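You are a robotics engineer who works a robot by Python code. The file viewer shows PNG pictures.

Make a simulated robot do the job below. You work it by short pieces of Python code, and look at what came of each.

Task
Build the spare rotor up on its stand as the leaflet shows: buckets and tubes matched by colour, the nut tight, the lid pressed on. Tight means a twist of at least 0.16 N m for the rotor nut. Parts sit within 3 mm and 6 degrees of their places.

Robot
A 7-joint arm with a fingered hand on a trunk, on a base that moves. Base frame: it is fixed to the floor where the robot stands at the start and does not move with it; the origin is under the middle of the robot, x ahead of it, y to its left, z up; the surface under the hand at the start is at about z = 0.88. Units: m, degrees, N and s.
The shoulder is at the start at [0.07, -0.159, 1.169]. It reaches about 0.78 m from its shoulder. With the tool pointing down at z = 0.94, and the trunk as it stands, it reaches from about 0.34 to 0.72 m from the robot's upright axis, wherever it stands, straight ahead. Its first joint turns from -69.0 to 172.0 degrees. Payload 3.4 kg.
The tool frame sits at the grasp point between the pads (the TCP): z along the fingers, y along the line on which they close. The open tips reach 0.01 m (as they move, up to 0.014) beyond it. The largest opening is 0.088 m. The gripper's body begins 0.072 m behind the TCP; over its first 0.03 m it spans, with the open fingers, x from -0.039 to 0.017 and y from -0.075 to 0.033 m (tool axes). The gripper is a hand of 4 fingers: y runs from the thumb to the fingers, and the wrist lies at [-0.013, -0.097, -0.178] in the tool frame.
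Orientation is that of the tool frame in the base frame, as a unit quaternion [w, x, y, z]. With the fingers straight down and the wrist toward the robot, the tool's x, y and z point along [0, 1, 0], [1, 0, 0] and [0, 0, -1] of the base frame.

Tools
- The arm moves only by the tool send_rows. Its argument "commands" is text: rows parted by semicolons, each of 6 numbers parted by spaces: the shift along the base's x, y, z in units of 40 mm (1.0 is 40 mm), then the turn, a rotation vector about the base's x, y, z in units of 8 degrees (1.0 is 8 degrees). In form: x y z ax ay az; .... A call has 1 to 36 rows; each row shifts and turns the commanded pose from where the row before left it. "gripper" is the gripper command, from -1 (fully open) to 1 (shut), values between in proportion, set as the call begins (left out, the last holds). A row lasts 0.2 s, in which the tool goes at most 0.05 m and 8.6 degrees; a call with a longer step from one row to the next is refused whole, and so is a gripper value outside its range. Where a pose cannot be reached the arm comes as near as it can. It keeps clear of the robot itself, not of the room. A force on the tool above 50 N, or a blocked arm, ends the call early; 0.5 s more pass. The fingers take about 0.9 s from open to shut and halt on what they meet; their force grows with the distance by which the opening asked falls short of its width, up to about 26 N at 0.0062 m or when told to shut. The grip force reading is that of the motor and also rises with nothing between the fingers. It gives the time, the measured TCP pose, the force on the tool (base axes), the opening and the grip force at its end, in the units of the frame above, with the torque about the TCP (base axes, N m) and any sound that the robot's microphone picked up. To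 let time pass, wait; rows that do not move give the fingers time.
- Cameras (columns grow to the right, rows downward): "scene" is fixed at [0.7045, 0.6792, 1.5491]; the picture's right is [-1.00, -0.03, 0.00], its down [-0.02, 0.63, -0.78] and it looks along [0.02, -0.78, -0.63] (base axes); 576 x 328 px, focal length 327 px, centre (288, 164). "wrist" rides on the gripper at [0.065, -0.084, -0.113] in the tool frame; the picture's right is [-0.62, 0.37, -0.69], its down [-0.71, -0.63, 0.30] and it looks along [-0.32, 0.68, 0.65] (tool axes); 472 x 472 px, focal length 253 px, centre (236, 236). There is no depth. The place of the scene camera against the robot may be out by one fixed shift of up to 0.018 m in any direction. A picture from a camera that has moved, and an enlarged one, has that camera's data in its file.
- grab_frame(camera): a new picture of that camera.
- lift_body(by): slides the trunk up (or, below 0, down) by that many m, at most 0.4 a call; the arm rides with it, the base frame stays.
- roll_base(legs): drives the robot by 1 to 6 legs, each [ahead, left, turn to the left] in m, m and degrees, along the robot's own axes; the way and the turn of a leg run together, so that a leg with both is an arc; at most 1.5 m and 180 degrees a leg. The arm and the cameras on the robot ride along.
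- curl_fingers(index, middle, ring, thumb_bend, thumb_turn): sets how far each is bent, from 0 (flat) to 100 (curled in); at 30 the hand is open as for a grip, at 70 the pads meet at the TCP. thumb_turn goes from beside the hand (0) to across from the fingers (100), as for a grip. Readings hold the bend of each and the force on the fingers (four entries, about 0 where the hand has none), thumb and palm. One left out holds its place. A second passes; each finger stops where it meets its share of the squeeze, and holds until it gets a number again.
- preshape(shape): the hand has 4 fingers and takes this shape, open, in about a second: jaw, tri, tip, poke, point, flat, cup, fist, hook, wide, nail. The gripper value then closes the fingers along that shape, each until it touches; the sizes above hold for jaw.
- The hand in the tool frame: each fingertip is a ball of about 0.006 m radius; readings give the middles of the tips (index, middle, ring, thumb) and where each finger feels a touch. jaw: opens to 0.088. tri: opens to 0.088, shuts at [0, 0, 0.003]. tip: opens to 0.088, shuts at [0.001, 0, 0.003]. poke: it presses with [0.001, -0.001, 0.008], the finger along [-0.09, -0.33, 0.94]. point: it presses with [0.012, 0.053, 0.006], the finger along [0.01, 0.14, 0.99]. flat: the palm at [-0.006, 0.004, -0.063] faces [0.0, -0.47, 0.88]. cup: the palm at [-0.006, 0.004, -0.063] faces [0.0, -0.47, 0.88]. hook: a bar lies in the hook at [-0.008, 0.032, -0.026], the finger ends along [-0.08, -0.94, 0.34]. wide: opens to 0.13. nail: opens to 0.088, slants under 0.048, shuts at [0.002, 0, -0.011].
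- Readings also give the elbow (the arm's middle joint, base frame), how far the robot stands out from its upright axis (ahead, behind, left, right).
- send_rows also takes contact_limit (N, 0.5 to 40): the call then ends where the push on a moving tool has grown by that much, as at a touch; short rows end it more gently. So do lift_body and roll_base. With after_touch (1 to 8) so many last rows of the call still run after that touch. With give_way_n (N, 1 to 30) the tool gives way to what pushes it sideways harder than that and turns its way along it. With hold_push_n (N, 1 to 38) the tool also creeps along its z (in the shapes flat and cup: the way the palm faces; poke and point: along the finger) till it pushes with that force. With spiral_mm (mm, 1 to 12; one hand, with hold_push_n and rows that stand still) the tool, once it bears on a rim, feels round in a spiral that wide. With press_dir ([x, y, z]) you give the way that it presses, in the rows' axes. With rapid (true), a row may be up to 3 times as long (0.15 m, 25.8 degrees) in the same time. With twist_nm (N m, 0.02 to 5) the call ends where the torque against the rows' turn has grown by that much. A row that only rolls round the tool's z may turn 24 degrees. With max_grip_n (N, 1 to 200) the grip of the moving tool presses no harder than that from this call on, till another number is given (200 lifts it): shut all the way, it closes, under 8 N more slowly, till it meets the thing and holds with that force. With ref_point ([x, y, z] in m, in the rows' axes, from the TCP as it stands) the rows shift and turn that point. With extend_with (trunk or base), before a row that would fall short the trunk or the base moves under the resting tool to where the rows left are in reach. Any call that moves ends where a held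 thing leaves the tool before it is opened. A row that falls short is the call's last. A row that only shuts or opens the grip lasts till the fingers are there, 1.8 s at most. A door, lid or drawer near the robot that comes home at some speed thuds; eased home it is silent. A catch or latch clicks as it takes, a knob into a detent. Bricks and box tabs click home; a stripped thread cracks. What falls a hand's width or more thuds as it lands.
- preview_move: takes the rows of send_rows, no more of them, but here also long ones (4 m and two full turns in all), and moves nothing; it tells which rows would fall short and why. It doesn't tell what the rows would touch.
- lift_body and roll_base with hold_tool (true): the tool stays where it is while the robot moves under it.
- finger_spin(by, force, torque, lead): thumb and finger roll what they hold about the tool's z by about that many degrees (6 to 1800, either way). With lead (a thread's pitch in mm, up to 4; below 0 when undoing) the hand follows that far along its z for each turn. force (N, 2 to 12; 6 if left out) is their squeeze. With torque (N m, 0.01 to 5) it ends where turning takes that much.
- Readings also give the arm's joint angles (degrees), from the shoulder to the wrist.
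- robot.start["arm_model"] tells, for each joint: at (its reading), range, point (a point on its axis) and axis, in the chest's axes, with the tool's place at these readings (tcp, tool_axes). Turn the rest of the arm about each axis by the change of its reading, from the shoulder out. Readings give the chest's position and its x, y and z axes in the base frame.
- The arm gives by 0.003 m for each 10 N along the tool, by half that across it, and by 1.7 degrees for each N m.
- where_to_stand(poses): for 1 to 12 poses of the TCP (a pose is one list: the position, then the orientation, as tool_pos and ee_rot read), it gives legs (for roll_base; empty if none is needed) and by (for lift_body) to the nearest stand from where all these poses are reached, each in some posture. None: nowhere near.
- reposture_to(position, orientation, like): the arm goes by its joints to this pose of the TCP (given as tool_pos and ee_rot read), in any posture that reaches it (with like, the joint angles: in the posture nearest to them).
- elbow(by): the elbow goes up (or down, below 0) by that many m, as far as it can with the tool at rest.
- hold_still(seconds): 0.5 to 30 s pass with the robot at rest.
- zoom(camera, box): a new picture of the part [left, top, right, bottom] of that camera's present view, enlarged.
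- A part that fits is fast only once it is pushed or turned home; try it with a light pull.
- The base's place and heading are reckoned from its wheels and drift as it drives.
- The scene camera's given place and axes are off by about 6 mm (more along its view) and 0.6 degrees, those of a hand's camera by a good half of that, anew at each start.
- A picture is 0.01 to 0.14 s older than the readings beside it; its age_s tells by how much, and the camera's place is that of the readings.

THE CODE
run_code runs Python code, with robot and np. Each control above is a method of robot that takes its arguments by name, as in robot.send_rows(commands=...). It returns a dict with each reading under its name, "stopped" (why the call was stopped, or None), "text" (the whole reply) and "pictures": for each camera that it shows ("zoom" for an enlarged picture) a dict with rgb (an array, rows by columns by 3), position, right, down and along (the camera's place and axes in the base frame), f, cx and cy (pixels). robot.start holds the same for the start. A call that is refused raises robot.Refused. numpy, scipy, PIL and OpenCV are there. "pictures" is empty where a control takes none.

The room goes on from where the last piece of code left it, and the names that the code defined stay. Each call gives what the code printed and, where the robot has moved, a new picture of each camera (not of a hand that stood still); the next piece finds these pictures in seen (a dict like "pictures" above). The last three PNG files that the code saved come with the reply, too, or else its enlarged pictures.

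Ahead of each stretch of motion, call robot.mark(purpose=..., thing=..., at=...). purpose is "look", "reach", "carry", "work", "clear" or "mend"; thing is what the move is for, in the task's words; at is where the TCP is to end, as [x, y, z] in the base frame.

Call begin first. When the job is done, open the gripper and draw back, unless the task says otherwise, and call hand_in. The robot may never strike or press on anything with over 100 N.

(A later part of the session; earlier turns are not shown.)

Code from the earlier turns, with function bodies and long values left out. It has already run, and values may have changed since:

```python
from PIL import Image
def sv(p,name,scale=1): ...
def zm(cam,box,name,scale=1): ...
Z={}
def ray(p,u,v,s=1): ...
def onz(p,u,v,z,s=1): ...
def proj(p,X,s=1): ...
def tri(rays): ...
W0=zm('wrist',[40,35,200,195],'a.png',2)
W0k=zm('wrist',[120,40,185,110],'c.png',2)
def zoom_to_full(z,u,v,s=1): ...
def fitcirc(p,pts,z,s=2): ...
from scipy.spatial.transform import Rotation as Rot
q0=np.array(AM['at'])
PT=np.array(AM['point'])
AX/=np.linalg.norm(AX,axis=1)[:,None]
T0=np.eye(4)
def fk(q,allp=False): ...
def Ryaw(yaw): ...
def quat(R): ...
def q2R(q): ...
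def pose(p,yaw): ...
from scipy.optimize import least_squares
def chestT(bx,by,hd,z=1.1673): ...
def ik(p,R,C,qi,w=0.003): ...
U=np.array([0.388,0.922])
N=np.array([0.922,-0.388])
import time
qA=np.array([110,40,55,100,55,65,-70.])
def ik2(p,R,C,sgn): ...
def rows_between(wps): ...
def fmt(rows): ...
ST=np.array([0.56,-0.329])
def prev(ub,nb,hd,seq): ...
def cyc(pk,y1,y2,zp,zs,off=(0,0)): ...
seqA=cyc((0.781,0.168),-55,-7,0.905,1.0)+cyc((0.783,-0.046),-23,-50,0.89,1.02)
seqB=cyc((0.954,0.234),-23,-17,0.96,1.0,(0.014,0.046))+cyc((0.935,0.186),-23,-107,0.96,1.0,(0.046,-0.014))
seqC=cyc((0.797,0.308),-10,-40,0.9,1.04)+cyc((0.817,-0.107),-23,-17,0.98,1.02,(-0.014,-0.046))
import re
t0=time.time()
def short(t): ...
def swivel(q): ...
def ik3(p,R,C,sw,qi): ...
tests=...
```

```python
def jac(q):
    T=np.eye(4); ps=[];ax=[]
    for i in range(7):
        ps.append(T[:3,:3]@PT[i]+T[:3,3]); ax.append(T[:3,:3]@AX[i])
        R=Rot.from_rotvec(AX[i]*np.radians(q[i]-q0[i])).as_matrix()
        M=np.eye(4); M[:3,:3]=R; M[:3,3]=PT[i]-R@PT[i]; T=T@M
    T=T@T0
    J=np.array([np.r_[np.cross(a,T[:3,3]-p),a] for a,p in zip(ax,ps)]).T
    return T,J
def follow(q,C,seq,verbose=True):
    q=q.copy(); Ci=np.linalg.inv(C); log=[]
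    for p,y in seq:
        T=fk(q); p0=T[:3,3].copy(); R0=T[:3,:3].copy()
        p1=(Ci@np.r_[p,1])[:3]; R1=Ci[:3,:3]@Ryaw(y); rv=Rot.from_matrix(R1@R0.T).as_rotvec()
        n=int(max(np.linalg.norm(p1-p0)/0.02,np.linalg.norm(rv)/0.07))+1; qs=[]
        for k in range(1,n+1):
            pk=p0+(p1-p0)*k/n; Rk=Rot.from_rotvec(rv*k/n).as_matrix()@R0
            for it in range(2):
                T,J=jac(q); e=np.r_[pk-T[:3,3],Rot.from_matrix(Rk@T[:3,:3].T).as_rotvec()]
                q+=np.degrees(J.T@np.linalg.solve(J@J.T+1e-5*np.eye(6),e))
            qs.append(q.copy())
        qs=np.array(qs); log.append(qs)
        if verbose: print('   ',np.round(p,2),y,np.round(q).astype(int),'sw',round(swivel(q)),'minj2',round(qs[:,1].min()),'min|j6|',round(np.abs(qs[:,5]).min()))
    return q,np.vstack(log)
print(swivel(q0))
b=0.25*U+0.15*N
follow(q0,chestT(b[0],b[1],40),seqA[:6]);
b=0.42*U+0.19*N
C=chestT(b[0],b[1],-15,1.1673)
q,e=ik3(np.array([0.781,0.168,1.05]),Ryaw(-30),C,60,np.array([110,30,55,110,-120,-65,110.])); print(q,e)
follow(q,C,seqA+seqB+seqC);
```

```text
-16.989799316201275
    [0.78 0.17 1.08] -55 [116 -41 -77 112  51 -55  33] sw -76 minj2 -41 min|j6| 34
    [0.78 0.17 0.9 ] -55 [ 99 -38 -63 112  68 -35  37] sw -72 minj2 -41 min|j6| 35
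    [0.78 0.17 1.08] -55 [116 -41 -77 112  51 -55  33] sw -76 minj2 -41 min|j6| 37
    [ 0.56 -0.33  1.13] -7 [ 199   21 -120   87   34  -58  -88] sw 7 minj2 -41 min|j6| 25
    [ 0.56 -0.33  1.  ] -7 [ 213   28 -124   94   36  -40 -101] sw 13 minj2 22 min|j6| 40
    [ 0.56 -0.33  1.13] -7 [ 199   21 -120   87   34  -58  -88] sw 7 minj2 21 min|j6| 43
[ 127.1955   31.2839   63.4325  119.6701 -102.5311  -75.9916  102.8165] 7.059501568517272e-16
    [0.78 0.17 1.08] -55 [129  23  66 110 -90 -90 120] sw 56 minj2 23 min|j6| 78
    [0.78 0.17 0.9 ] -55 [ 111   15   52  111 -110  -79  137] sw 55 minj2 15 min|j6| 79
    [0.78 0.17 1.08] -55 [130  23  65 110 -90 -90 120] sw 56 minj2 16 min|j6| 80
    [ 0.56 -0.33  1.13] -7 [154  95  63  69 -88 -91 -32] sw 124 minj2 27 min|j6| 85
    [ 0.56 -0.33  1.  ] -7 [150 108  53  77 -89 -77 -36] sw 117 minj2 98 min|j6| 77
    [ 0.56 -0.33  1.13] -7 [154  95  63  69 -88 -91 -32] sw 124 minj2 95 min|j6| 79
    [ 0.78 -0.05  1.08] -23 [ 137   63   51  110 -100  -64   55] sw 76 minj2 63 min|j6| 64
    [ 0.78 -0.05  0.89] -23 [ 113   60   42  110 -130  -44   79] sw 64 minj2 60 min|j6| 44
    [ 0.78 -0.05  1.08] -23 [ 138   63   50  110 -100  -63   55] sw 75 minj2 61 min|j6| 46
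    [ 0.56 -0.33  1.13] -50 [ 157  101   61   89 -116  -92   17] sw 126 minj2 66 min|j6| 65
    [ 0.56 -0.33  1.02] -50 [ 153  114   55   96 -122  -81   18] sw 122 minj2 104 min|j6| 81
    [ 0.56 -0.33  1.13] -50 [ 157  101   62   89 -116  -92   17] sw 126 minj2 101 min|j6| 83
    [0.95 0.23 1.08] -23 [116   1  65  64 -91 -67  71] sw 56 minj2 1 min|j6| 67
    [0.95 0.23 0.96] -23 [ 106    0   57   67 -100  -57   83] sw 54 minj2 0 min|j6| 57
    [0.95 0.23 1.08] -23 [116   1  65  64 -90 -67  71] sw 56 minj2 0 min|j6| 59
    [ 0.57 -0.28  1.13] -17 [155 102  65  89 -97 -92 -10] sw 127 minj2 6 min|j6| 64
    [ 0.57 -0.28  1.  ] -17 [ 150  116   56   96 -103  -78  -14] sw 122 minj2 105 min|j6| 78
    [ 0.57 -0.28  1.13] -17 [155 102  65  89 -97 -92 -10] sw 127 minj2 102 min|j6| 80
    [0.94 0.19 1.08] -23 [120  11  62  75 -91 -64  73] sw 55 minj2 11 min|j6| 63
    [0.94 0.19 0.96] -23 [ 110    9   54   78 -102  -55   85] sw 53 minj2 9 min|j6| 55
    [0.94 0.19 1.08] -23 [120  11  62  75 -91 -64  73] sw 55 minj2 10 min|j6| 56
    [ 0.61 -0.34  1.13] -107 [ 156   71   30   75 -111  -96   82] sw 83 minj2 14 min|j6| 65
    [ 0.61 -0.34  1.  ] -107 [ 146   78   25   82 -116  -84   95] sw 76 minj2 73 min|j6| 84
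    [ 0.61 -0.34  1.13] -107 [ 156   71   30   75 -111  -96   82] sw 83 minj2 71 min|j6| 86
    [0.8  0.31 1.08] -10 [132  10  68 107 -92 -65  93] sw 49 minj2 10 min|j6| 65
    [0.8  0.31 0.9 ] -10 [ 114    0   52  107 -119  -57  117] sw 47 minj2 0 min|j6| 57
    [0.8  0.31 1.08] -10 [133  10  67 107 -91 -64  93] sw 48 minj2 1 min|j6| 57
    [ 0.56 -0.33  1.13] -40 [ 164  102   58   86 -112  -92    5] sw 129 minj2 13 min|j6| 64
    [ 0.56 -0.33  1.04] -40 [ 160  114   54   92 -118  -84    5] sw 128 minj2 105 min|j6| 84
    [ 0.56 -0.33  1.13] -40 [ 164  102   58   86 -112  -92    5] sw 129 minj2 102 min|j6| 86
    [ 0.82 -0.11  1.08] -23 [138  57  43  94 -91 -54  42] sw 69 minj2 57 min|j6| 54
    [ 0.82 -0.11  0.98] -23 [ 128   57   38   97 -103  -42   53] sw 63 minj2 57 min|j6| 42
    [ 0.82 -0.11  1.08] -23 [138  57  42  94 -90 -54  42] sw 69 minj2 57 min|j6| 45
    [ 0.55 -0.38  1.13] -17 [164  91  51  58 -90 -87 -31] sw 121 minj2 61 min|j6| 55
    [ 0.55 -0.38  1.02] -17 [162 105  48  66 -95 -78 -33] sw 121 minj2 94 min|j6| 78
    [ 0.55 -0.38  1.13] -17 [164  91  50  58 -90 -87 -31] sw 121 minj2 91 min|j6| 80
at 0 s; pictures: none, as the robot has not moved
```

```python
ub,nb,hd=0.40,0.19,-10
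b=ub*U+nb*N; print(b)
C=chestT(b[0],b[1],hd,1.1673); C0=chestT(0.0005,-0.0025,0,1.1673)
for yw in (-30,-55):
  qg,e=ik3(np.array([0.76,0.15,1.10]),Ryaw(yw),C,65,np.array([110,30,55,110,-120,-65,110.])); print(qg,e)
  for s in np.linspace(0,1,11):
    q=q0+(qg-q0)*s; T=C0@fk(q); print(round(s,1),T[:3,3],T[:3,2],round(np.linalg.norm(T[:2,3]-ST),3))
follow(qg,C,seqA+seqB+seqC);
```

```text
[0.3304 0.2951]
[131.8855  40.6684  68.2644 123.0726 -96.9784 -84.3856  98.8457] 4.86646864559457e-16
0.0 [ 0.366  -0.4876  1.0957] [ 0.0009 -0.0028 -1.    ] 0.251
0.1 [ 0.3677 -0.3932  1.0393] [-0.2638  0.2854 -0.9214] 0.203
0.2 [ 0.3483 -0.3123  1.0089] [-0.546   0.4081 -0.7317] 0.212
0.3 [ 0.3208 -0.2529  0.9968] [-0.7706  0.3735 -0.5165] 0.251
0.4 [ 0.2965 -0.2148  0.9938] [-0.9058  0.2387 -0.3502] 0.287
0.5 [ 0.2839 -0.1926  0.9932] [-0.9581  0.0693 -0.278 ] 0.308
0.6 [ 0.2881 -0.1779  0.9924] [-0.9441 -0.0874 -0.3177] 0.311
0.7 [ 0.3109 -0.1622  0.994 ] [-0.8626 -0.2006 -0.4644] 0.3
0.8 [ 0.3505 -0.139   1.0055] [-0.6886 -0.2408 -0.684 ] 0.283
0.9 [ 0.4003 -0.1068  1.0377] [-0.3968 -0.1772 -0.9006] 0.274
1.0 [ 0.4488 -0.0708  1.1   ] [ 0.  0. -1.] 0.281
[ 126.6754   32.6229   72.5162  115.6416  -92.4137 -100.2063  120.5525] 5.640360394172088e-16
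0.0 [ 0.366  -0.4876  1.0957] [ 0.0009 -0.0028 -1.    ] 0.251
0.1 [ 0.3733 -0.3872  1.0446] [-0.2672  0.3093 -0.9127] 0.196
0.2 [ 0.3556 -0.3023  1.0184] [-0.5632  0.4455 -0.6959] 0.206
0.3 [ 0.3277 -0.2408  1.0097] [-0.7938  0.4157 -0.4439] 0.248
0.4 [ 0.302  -0.2023  1.0094] [-0.9261  0.2879 -0.2439] 0.287
0.5 [ 0.2874 -0.1807  1.0105] [-0.9797  0.1317 -0.1513] 0.31
0.6 [ 0.2891 -0.1677  1.01  ] [-0.9816 -0.015  -0.1901] 0.315
0.7 [ 0.3095 -0.1544  1.0099] [-0.9237 -0.1338 -0.3589] 0.305
0.8 [ 0.3477 -0.1341  1.0176] [-0.7597 -0.1956 -0.6201] 0.288
0.9 [ 0.3978 -0.1043  1.0442] [-0.4467 -0.1567 -0.8809] 0.277
1.0 [ 0.4488 -0.0708  1.1   ] [-0.  0. -1.] 0.281
    [0.78 0.17 1.08] -55 [123  27  71 111 -94 -98 122] sw 64 minj2 27 min|j6| 98
    [0.78 0.17 0.9 ] -55 [ 105   22   58  111 -113  -86  137] sw 63 minj2 22 min|j6| 86
    [0.78 0.17 1.08] -55 [124  27  71 111 -94 -98 122] sw 64 minj2 23 min|j6| 88
    [ 0.56 -0.33  1.13] -7 [145 102  79  75 -94 -96 -29] sw 132 minj2 32 min|j6| 91
    [ 0.56 -0.33  1.  ] -7 [142 116  66  83 -94 -80 -34] sw 122 minj2 105 min|j6| 80
    [ 0.56 -0.33  1.13] -7 [144 102  79  75 -94 -96 -29] sw 131 minj2 102 min|j6| 82
    [ 0.78 -0.05  1.08] -23 [ 131   71   60  114 -105  -72   57] sw 84 minj2 71 min|j6| 72
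    [ 0.78 -0.05  0.89] -23 [ 109   68   49  113 -133  -50   78] sw 71 minj2 68 min|j6| 50
    [ 0.78 -0.05  1.08] -23 [ 131   71   60  114 -105  -71   57] sw 84 minj2 69 min|j6| 52
    [ 0.56 -0.33  1.13] -50 [ 145  107   78   94 -119  -96   18] sw 130 minj2 74 min|j6| 73
    [ 0.56 -0.33  1.02] -50 [ 141  119   67  101 -123  -82   20] sw 122 minj2 109 min|j6| 82
    [ 0.56 -0.33  1.13] -50 [ 145  107   78   94 -118  -96   18] sw 129 minj2 107 min|j6| 85
    [0.95 0.23 1.08] -23 [113   7  71  65 -98 -72  73] sw 64 minj2 7 min|j6| 72
    [0.95 0.23 0.96] -23 [ 103    6   64   68 -107  -63   84] sw 62 minj2 6 min|j6| 63
    [0.95 0.23 1.08] -23 [113   7  71  65 -98 -72  73] sw 64 minj2 6 min|j6| 65
    [ 0.57 -0.28  1.13] -17 [144 108  79  94 -99 -96  -8] sw 131 minj2 11 min|j6| 72
    [ 0.57 -0.28  1.  ] -17 [ 141  122   67  101 -103  -79  -12] sw 122 minj2 110 min|j6| 79
    [ 0.57 -0.28  1.13] -17 [144 108  80  94 -99 -95  -8] sw 131 minj2 108 min|j6| 81
    [0.94 0.19 1.08] -23 [116  17  68  76 -98 -71  75] sw 64 minj2 17 min|j6| 70
    [0.94 0.19 0.96] -23 [ 106   16   61   79 -109  -61   86] sw 62 minj2 16 min|j6| 61
    [0.94 0.19 1.08] -23 [116  17  68  76 -98 -70  75] sw 64 minj2 16 min|j6| 63
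    [ 0.61 -0.34  1.13] -107 [ 150   84   51   81 -127 -108   79] sw 102 minj2 20 min|j6| 72
    [ 0.61 -0.34  1.  ] -107 [ 141   92   42   88 -129  -95   91] sw 93 minj2 86 min|j6| 95
    [ 0.61 -0.34  1.13] -107 [ 149   84   51   81 -127 -108   79] sw 102 minj2 84 min|j6| 97
    [0.8  0.31 1.08] -10 [125  14  73 107 -97 -73  94] sw 57 minj2 14 min|j6| 73
    [0.8  0.31 0.9 ] -10 [ 108    6   57  107 -122  -64  114] sw 57 minj2 6 min|j6| 64
    [0.8  0.31 1.08] -10 [126  14  72 107 -97 -73  94] sw 57 minj2 7 min|j6| 65
    [ 0.56 -0.33  1.13] -40 [ 150  107   75   91 -114  -96    7] sw 133 minj2 18 min|j6| 73
    [ 0.56 -0.33  1.04] -40 [ 147  118   68   97 -118  -85    6] sw 128 minj2 110 min|j6| 85
    [ 0.56 -0.33  1.13] -40 [ 150  107   75   91 -114  -96    7] sw 133 minj2 107 min|j6| 88
    [ 0.82 -0.11  1.08] -23 [133  67  53  98 -99 -63  45] sw 80 minj2 67 min|j6| 63
    [ 0.82 -0.11  0.98] -23 [ 123   68   48  101 -110  -51   54] sw 74 minj2 67 min|j6| 51
    [ 0.82 -0.11  1.08] -23 [133  67  53  98 -99 -63  45] sw 80 minj2 67 min|j6| 54
    [ 0.55 -0.38  1.13] -17 [ 153   99   73   65 -101  -94  -29] sw 135 minj2 70 min|j6| 64
    [ 0.55 -0.38  1.02] -17 [ 150  112   65   73 -101  -82  -31] sw 128 minj2 102 min|j6| 82
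    [ 0.55 -0.38  1.13] -17 [ 153   99   74   65 -101  -94  -29] sw 134 minj2 99 min|j6| 85
at 0 s; pictures: none, as the robot has not moved
```

```python
qg,e=ik3(np.array([0.745,0.165,1.10]),Ryaw(-40),C,62,np.array([110,30,55,110,-120,-65,110.])); print(qg,e)
T=C0@fk(qg); print(T[:3,3])
robot.mark(purpose='reach',thing='rotor hub',at=[0.781,0.168,0.91])
try:
    r=robot.reposture_to(position=[float(v) for v in T[:3,3]],orientation=[float(v) for v in quat(Ryaw(-30))],like=[float(v) for v in qg]); print(r['text'])
except robot.Refused as ex: print('refused',ex)
```

```text
[131.9885  35.3122  69.9169 122.9705 -92.9906 -90.9707 111.6082] 3.9619580081329176e-16
[ 0.4314 -0.0586  1.1   ]
time_s: 5.1
tool_pos: [0.4316, -0.0593, 1.0999]
ee_rot: [-0.002, 0.865, 0.501, 0.001]
force: [-0.8, 0.3, 0.0]
wrist_torque: [0.0, 0.02, -0.01]
finger_gap: 0.0876
grip_force: 0.1
shape: jaw
bend: [30.0, 30.0, 30.0, 30.0, 97.0]
finger forces: [0.0, 0.0, 0.0, 0.1, 0.0, 0.0]
fingertips: [[0.0043, 0.0488, 0.0023], [-0.0099, 0.0501, 0.003], [-0.0234, 0.0502, 0.0], [0.0, -0.0509, 0.0013]]
joint angles: [136.6, 33.7, 65.1, 123.0, -90.6, -86.9, 111.7]
elbow: [0.246, -0.2918, 1.3392]
trunk travel left (down, up): [-0.791, 0.049]
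robot x, y, heading: [-0.0013, 0.0005, 0.1]
stands out: [0.486, 0.225, 0.222, 0.363]
chest position: [-0.0005, -0.001, 1.168]
chest axes: [[1.0, 0.0, -0.0005], [0.0, 1.0, 0.001], [0.0005, -0.001, 1.0]]
at 5 s; pictures: scene, wrist
```

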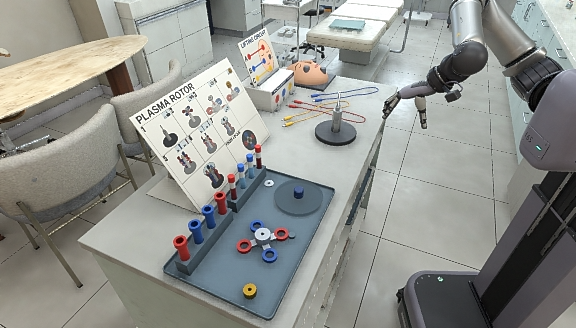

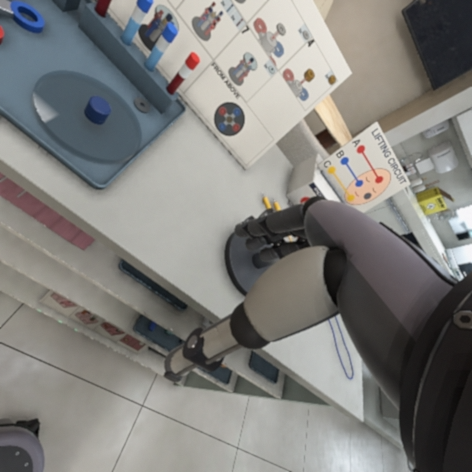

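```python
last=r
def prev(ub,nb,hd,seq):
    b=ub*U+nb*N; Rb=Rot.from_euler('z',hd,degrees=True).as_matrix()
    w=[(np.array(last['tool_pos']),q2R(last['ee_rot']))]
    for p,y in seq: w.append((Rb.T@(np.array(p)-np.r_[b,0]),Ryaw(y-hd)))
    r=robot.preview_move(commands=fmt(rows_between(w)))
    return r['text'].split('fingertips')[0]
seqA=cyc((0.781,0.168),-40,8,0.905,1.0)+cyc((0.783,-0.046),-23,-20,0.89,1.02)
seqB=cyc((0.954,0.234),-23,-17,0.96,1.0,(0.014,0.046))+cyc((0.935,0.186),-23,-107,0.96,1.0,(0.046,-0.014))
seqC=cyc((0.797,0.308),-10,-20,0.9,1.04)+cyc((0.817,-0.107),-23,-17,0.98,1.02,(-0.014,-0.046))
seqD=cyc((0.915,0.14),-23,-107,0.96,1.0,(-0.046,0.014))+cyc((0.694,0.012),-40,-20,0.91,1.06)
for c in [(0.40,0.19,-10),(0.40,0.18,0),(0.35,0.18,0),(0.35,0.17,10),(0.44,0.19,-10)]:
    print(c)
    for s in (seqA,seqB,seqC,seqD): print('   ',short(prev(*c,s)))
W1a=zm('wrist',[60,0,220,160],'a.png',2)
S1h=zm('scene',[370,60,466,135],'b.png',2)
pose1=(np.array(last['tool_pos']),q2R(last['ee_rot']))
```

```text
(0.4, 0.19, -10)
    ok
    ok
    ok
    ok
(0.4, 0.18, 0)
    ok
    ok
    ok
    ok
(0.35, 0.18, 0)
    ok
    ('10, 11, 12 ', 'joint 1, 6 at its end (1 is at the shoulder)', '0.152')
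    ok
    ('4, 5, 6, 7 ', 'joint 1, 6 at its end (1 is at the shoulder)', '0.251')
(0.35, 0.17, 10)
    ok
    ('10, 11, 12 ', 'joint 6 at its end (1 is at the shoulder)', '0.274')
    ok
    ('8, 9 ', 'joint 4 at its end (1 is at the shoulder)', '0.117')
(0.44, 0.19, -10)
    ok
    ok
    ok
    ok
at 5 s; pictures: scene, wrist, a.png, b.png
```

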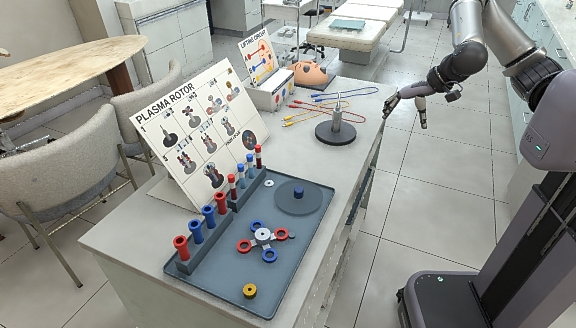

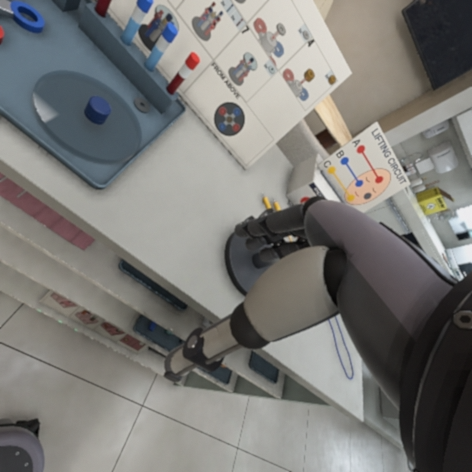

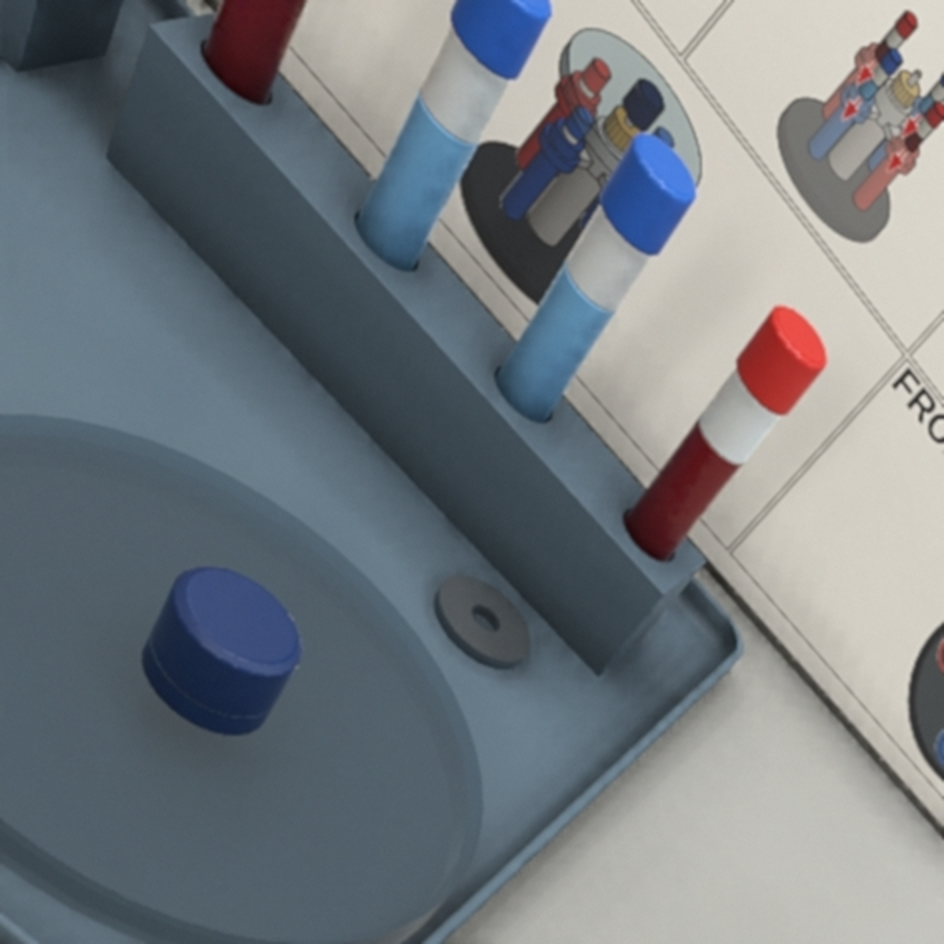

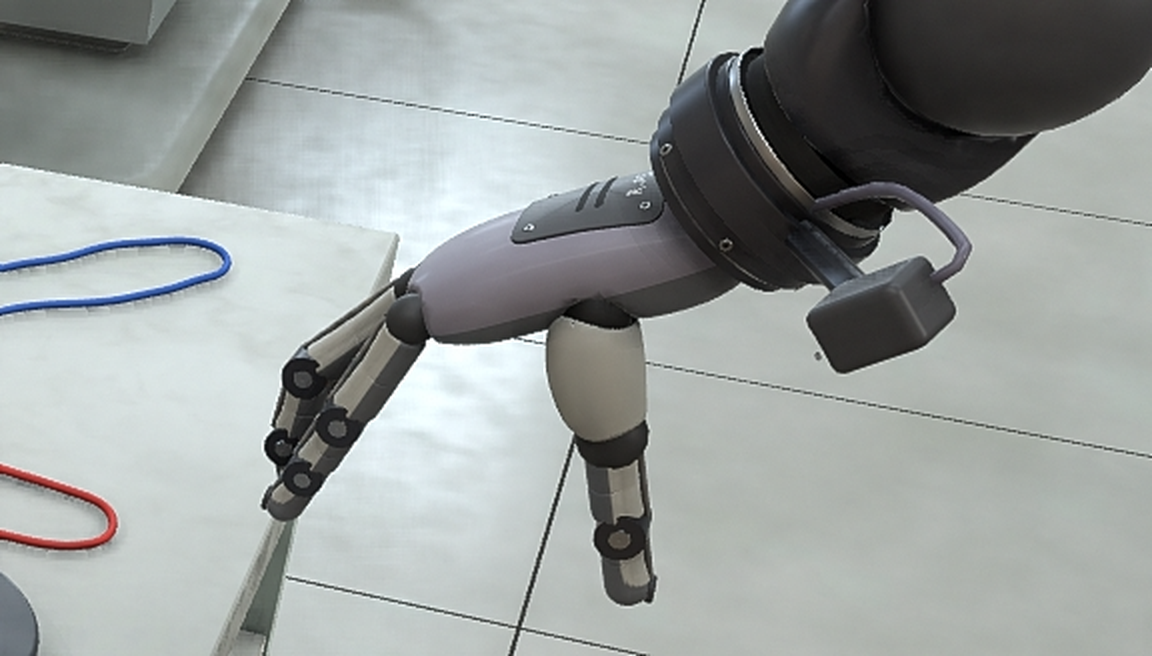

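```python
for s in (seqA,seqB,seqC,seqD): print('   ',short(prev(0.42,0.185,-8,s)))
robot.mark(purpose='reach',thing='rotor hub',at=[0.755,0.197,1.10])
r=robot.roll_base(legs=[[0.311,0.338,-8]]); last=r; print(r['text'])
```

```text
ok
    ok
    ok
    ok
time_s: 7.7
tool_pos: [0.7543, 0.202, 1.0987]
ee_rot: [-0.001, 0.896, 0.445, -0.001]
force: [-0.5, 1.2, -0.3]
wrist_torque: [-0.02, 0.05, 0.03]
finger_gap: 0.0876
grip_force: 0.2
shape: jaw
bend: [30.0, 30.0, 30.0, 30.0, 97.0]
finger forces: [0.0, 0.1, 0.0, 0.0, 0.1, 0.0]
fingertips: [[0.0043, 0.0488, 0.0023], [-0.0099, 0.0501, 0.003], [-0.0234, 0.0502, 0.0], [0.0, -0.0509, 0.0013]]
joint angles: [136.7, 33.7, 65.2, 123.0, -90.6, -87.0, 111.7]
elbow: [0.5399, -0.0108, 1.3384]
trunk travel left (down, up): [-0.791, 0.049]
robot x, y, heading: [0.3329, 0.3176, -7.5]
stands out: [0.488, 0.259, 0.264, 0.36]
chest position: [0.3329, 0.3129, 1.1683]
chest axes: [[0.9919, -0.1267, -0.0024], [0.1267, 0.9919, -0.0014], [0.0026, 0.001, 1.0]]
at 8 s; pictures: scene, wrist
```

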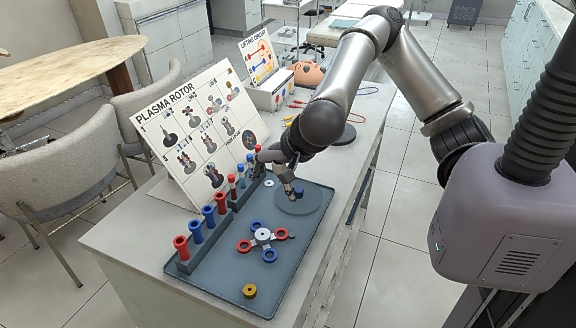

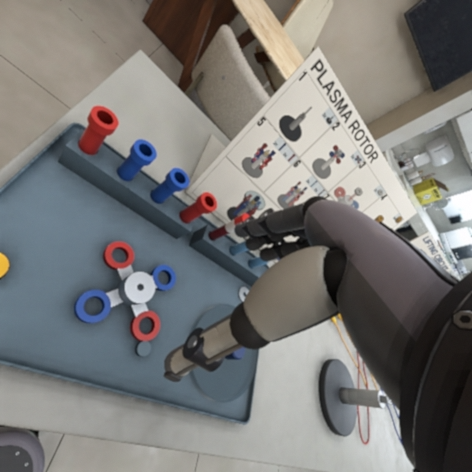

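```python
pose2=(np.array(last['tool_pos']),q2R(last['ee_rot']))
print({k:(v if k!='rgb' else v.shape) for k,v in seen['scene'].items()})
print({k:(v if k!='rgb' else v.shape) for k,v in seen['wrist'].items()})
W2h=zm('wrist',[65,235,190,360],'a.png',2)
W2b=zm('wrist',[55,95,225,265],'b.png',2)
W2s=zm('wrist',[305,345,410,450],'c.png',2)
```

```text
{'position': array([0.7044, 0.6792, 1.5491]), 'right': array([-0.9996, -0.0294,  0.    ]), 'down': array([-0.0184,  0.6276, -0.7783]), 'along': array([ 0.0229, -0.778 , -0.6279]), 'f': 327.4, 'cx': 288.0, 'cy': 164.0, 'age_s': 0.034, 'rgb': (328, 576, 3)}
{'position': array([0.7265, 0.3042, 1.2122]), 'right': array([-0.0784, -0.7165,  0.6932]), 'down': array([-0.9344, -0.1896, -0.3016]), 'along': array([ 0.3476, -0.6713, -0.6546]), 'f': 252.6, 'cx': 236.0, 'cy': 236.0, 'age_s': 0.016, 'rgb': (472, 472, 3)}
at 8 s; pictures: a.png, b.png, c.png
```

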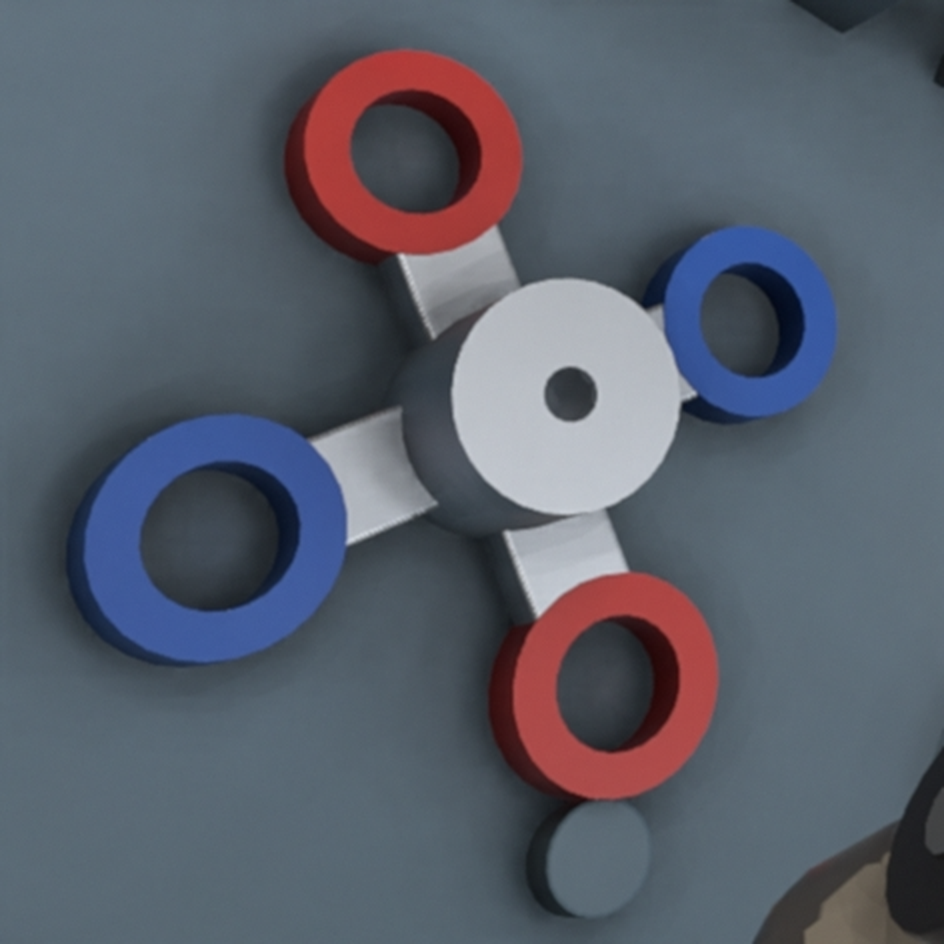

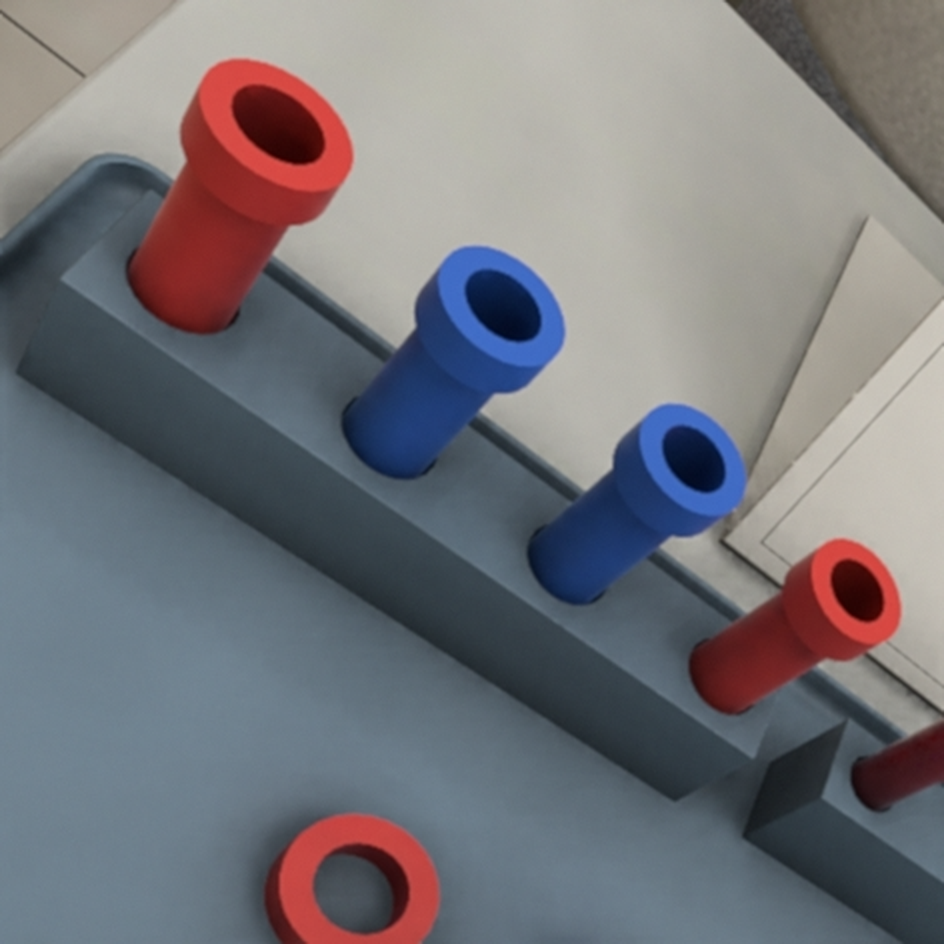

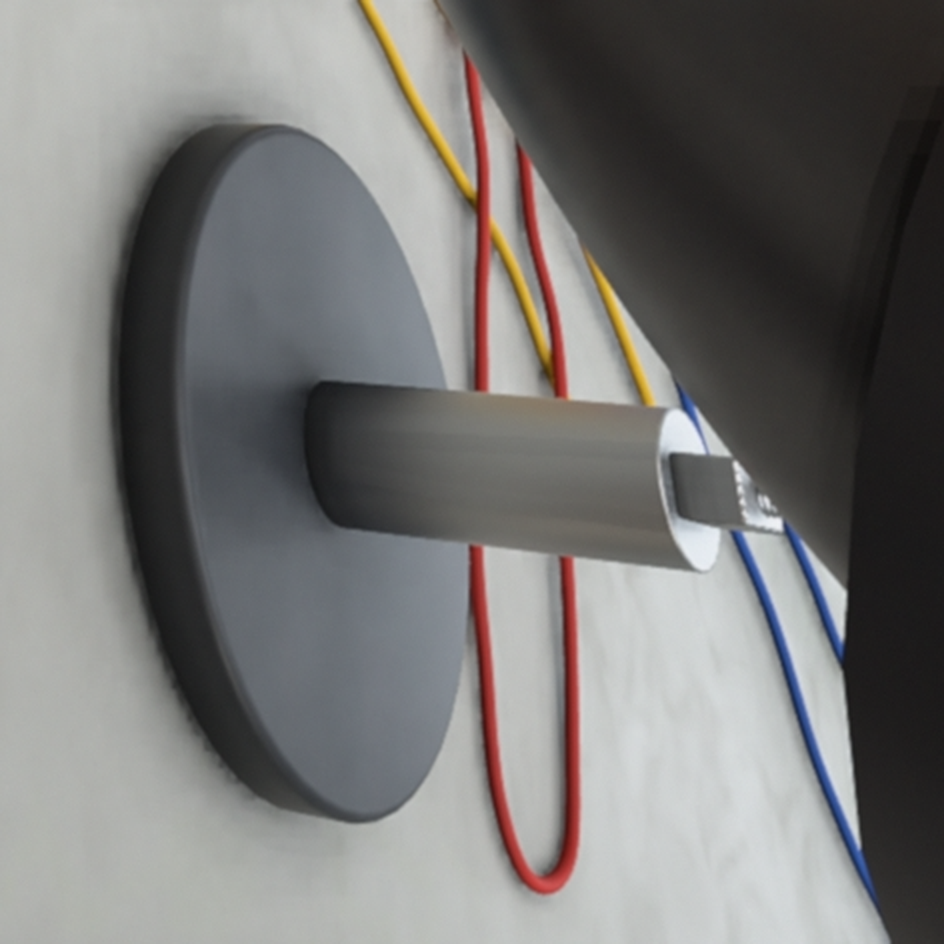

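```python
from scipy.ndimage import map_coordinates, gaussian_filter
CAL={'s':np.zeros(6),'w':np.zeros(6),'d':np.zeros(6)}
def camR(p):
    R=np.array([p['right'],p['down'],p['along']],float).T
    u,_,vt=np.linalg.svd(R); return u@vt
def corr(p,cal=None):
    cal=cal or CAL
    R=camR(p); o=np.array(p['position'],float)
    kind='s' if abs(o[2]-1.549)<0.003 and abs(o[1]-0.679)<0.003 else 'w'
    c=cal[kind]
    o=o+R@c[:3]; R=R@Rot.from_rotvec(c[3:]).as_matrix()
    if p.get('ep')==0 and kind=='w':
        D=Rot.from_rotvec(cal['d'][3:]).as_matrix(); c0=np.array([0.4,0,1.0]); o=D@(o-c0)+c0+cal['d'][:3]; R=D@R
    return dict(position=o,right=R[:,0],down=R[:,1],along=R[:,2],f=p['f'],cx=p['cx'],cy=p['cy'],rgb=p.get('rgb'))
for p in (W0,W0k,W1a): p['ep']=0
OBS=[]  # pic,name,u,v (pic px, continuous), sigma
def add(p,s,sig=1.0,**kw):
    for n,(u,v) in kw.items(): OBS.append((p,n,(u+0.5)/s,(v+0.5)/s,sig))
add(W1a,2,washer=(485,617),knob=(238,617),t4=(797,340),t3=(664,168),r2ftr=(664,596),r2fbr=(600,673),r2ftl=(152,24),r2fbl=(107,155))
add(Z['tubes'],2,washer=(738,384),knob=(991,434),t1=(414,323),t2=(496,231),t3=(572,146),t4=(643,70),r2ftr=(712,238),r2fbr=(717,322),r2ftl=(457,554),r2fbl=(470,640),r2btl=(377,530))
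add(Z['buck'],2,b1=(419,384),b2=(520,269),b3=(611,165),b4=(695,70),r1ftl=(468,558),r1fbl=(490,628),r1btl=(381,520),r1ftr=(781,171),r1fbr=(790,240))
add(Z['hub'],2,hub=(549,247),redL=(340,377),redR=(759,241),blueF=(485,150),blueN=(629,479),peg=(880,255))
add(Z['stand'],2,stud=(599,19),col=(578,217))
add(Z['key'],2,stud=(601,79),k1=(594,429),k2=(514,422),k4=(622,369))
add(W0k,2,stud=(719,121),k1=(293,479),k2=(398,489),k3=(518,704),k4=(412,696))
add(W0,2,col=(601,338),sig=2)
add(W2h,2,hub=(571,394),redL=(416,151),redR=(618,684),blueF=(752,320),blueN=(220,536),peg=(599,858))
add(W2b,2,b1=(278,124),b2=(503,305),b3=(694,458),b4=(857,590),r1ftl=(61,279),r1fbl=(17,373),r1btl=(150,191),r1ftr=(753,758),r1fbr=(676,801),r2ftl=(821,798),r2fbl=(743,836),r2btl=(847,720))
add(W2s,2,col=(689,490),k1=(734,530),k2=(733,457),sig=2)
KNOWN={}   # name -> (xyz, sigma)
PTS={}
def bundle(verbose=True,extra=None):
    names=sorted({o[1] for o in OBS})
    names=[n for n in names if sum(o[1]==n for o in OBS)>=2 or n in KNOWN]
    ob=[o for o in OBS if o[1] in names]
    X0=[KNOWN[n][0] if n in KNOWN else PTS[n] if n in PTS else tri([ray(corr(o[0]),o[2],o[3]) for o in ob if o[1]==n])[0] for n in names]
    idx={n:i for i,n in enumerate(names)}
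    pics={}
    for o in ob: pics.setdefault(id(o[0]),(o[0],[]))[1].append(o)
    def f(x,ret=False):
        cal={'s':x[:6],'w':x[6:12],'d':x[12:18]}; X=x[18:].reshape(-1,3); res=[];nm=[]
        for p,os_ in pics.values():
            pr=proj(corr(p,cal),X[[idx[o[1]] for o in os_]])
            e=(pr-np.array([[o[2],o[3]] for o in os_]))/np.array([[o[4]] for o in os_]); res.append(e.ravel()); nm+=[(o[1],np.round(ee,1)) for o,ee in zip(os_,e)]
        if ret: return nm
        res+= [x[:3]/0.012,x[3:6]/0.010,x[6:9]/0.003,x[9:12]/0.006,x[12:18]/np.array([.01,.01,.001,.002,.002,.012])]
        for n in names:
            if n in KNOWN: res.append((X[idx[n]]-KNOWN[n][0])/KNOWN[n][1])
        if extra: res.append(extra({n:X[idx[n]] for n in names}))
        return np.concatenate(res)
    x0=np.r_[CAL['s'],CAL['w'],CAL['d'],np.ravel(X0)]
    s=least_squares(f,x0,x_scale=0.001,loss='soft_l1',f_scale=2)
    x=s.x; CAL.update(s=x[:6],w=x[6:12],d=x[12:18])
    cov=np.linalg.pinv(s.jac.T@s.jac); sd=np.sqrt(np.diag(cov))
    for n in names: PTS[n]=x[18:].reshape(-1,3)[idx[n]]
    if verbose:
        print('cost',s.cost,'n',len(s.fun)); print(CAL); print('sd',sd[:18])
        for n in names: print(n,PTS[n],sd[18+3*idx[n]:21+3*idx[n]])
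        print('big',[(n,e) for n,e in f(x,True) if np.abs(e).max()>2])
def extra(P):
    r=[]
    for g in (['b1','b2','b3','b4'],['redL','redR','blueF','blueN'],['t3','t4'],['r1fbl','r1fbr','r2fbl','r2fbr'],['r1ftl','r1ftr','r1btl'],['r2ftl','r2ftr','r2btl'],['k1','k2','k4']):
        z=np.array([P[n][2] for n in g]); r+=list((z-z.mean())/0.0003)
    r+=list((P['stud'][:2]-P['col'][:2])/0.0003)
    return np.array(r)
bundle(extra=extra)
```

```text
cost 12.758996855665657 n 171
{'s': array([ 0.0007,  0.0069,  0.0028,  0.0007, -0.0087, -0.0014]), 'w': array([-0.0003, -0.001 , -0.0005,  0.0044,  0.    ,  0.003 ]), 'd': array([-0.0036, -0.0057,  0.0007, -0.0002, -0.0006,  0.0086])}
sd [0.0045 0.004  0.006  0.0039 0.0044 0.0042 0.0029 0.0028 0.0029 0.0044 0.0038 0.0033 0.0047 0.0042 0.001  0.0019 0.0019 0.0047]
b1 [0.9537 0.2478 0.9763] [0.0032 0.0033 0.0044]
b2 [0.9344 0.2012 0.9764] [0.0031 0.0035 0.0044]
b3 [0.9153 0.1546 0.9764] [0.0029 0.0038 0.0044]
b4 [0.8958 0.1082 0.9764] [0.0028 0.0041 0.0044]
blueF [0.8077 0.1237 0.8863] [0.0029 0.0041 0.0054]
blueN [0.7675 0.212  0.8863] [0.0029 0.0034 0.0054]
col [ 0.5707 -0.3266  0.9751] [0.0045 0.0047 0.0038]
hub [0.7877 0.1675 0.9066] [0.0029 0.0038 0.0054]
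k1 [ 0.5678 -0.315   0.99  ] [0.0044 0.0046 0.0037]
k2 [ 0.5798 -0.318   0.9897] [0.0044 0.0046 0.0037]
k4 [ 0.5617 -0.3348  0.9899] [0.0045 0.0047 0.0037]
knob [0.701  0.0128 0.9138] [0.0033 0.005  0.0052]
peg [0.7163 0.1479 0.8827] [0.0031 0.004  0.0059]
r1btl [0.976  0.2568 0.9167] [0.0035 0.0034 0.0051]
r1fbl [0.945  0.2696 0.8766] [0.0034 0.0033 0.0057]
r1fbr [0.8742 0.098  0.8766] [0.0029 0.0045 0.0057]
r1ftl [0.9444 0.2697 0.9168] [0.0033 0.0032 0.0051]
r1ftr [0.8735 0.0989 0.9168] [0.0029 0.0043 0.0051]
r2btl [0.894  0.0641 0.9154] [0.0029 0.0048 0.0053]
r2fbl [0.8672 0.0744 0.8766] [0.0029 0.0046 0.0057]
r2fbr [ 0.8017 -0.0842  0.8766] [0.0031 0.0061 0.0057]
r2ftl [0.8674 0.0742 0.9154] [0.0028 0.0046 0.0053]
r2ftr [ 0.8014 -0.0847  0.9153] [0.0031 0.0061 0.0053]
redL [0.8319 0.188  0.8863] [0.0029 0.0036 0.0054]
redR [0.7434 0.1476 0.8863] [0.003  0.0038 0.0054]
stud [ 0.5707 -0.3267  1.0437] [0.0045 0.0047 0.0035]
t3 [ 0.8387 -0.0328  0.9937] [0.0028 0.0055 0.0046]
t4 [ 0.8201 -0.0766  0.9935] [0.0029 0.0059 0.0046]
washer [ 0.7906 -0.0468  0.8795] [0.0031 0.0057 0.0057]
big [('k1', array([ 2.3, -1. ]))]
at 8 s; pictures: none, as the robot has not moved
```

```python
from PIL import ImageDraw
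def tipsW(r):
    R=q2R(r['ee_rot']); return np.array(r['tool_pos'])+np.array(r['fingertips'])@R.T
def circ(c,rad,n=60,R=None):
    a=np.linspace(0,2*np.pi,n); P=np.c_[np.cos(a),np.sin(a),0*a]*rad
    if R is not None: P=P@R.T
    return np.array(c)+P
def show(p,name,s=2,balls=(),circles=(),pts=(),lines=()):
    im=Image.fromarray(np.asarray(p['rgb']).astype(np.uint8)); im=im.resize((im.width*s,im.height*s),Image.LANCZOS); d=ImageDraw.Draw(im); c=corr(p)
    for b,rad in balls:
        v=b-c['position']; v/=np.linalg.norm(v); e1=np.cross(v,[0,0,1.]); e1/=np.linalg.norm(e1); e2=np.cross(v,e1)
        d.line([tuple(x-0.5) for x in proj(c,circ(b,rad,R=np.c_[e1,e2,v]),s)],fill=(0,255,0),width=1)
    for ci in circles:
        d.line([tuple(x-0.5) for x in proj(c,circ(ci[0],ci[1],R=ci[2] if len(ci)>2 else None),s)],fill=(0,255,0),width=1)
    for X in pts:
        u,v=proj(c,X,s)[0]-0.5; d.line([(u-6,v),(u+6,v)],fill=(255,0,255)); d.line([(u,v-6),(u,v+6)],fill=(255,0,255))
    for L in lines:
        d.line([tuple(x-0.5) for x in proj(c,np.array(L),s)],fill=(255,255,0),width=1)
    im.save(name)
def zat(cam,X,half=40):
    p=robot.grab_frame(camera=cam)['pictures'][cam]; u,v=proj(corr(p),X)[0]
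    H,W=p['rgb'].shape[:2]
    hw=half*W/H
    u=np.clip(u,hw,W-hw); v=np.clip(v,half,H-half)
    return robot.zoom(camera=cam,box=[float(u-hw),float(v-half),float(u+hw),float(v+half)])['pictures']['zoom']
tp=tipsW(last)
S2h=zat('scene',np.array(last['tool_pos'])+[0,0,0.01],36); show(S2h,'a.png',2,balls=[(t,0.006) for t in tp])
W2t=zat('wrist',tp[3],40); show(W2t,'b.png',2,balls=[(t,0.006) for t in tp])
W2i=zat('wrist',tp[0],40); show(W2i,'c.png',2,balls=[(t,0.006) for t in tp])
```

```text
at 8 s; pictures: a.png, b.png, c.png
```

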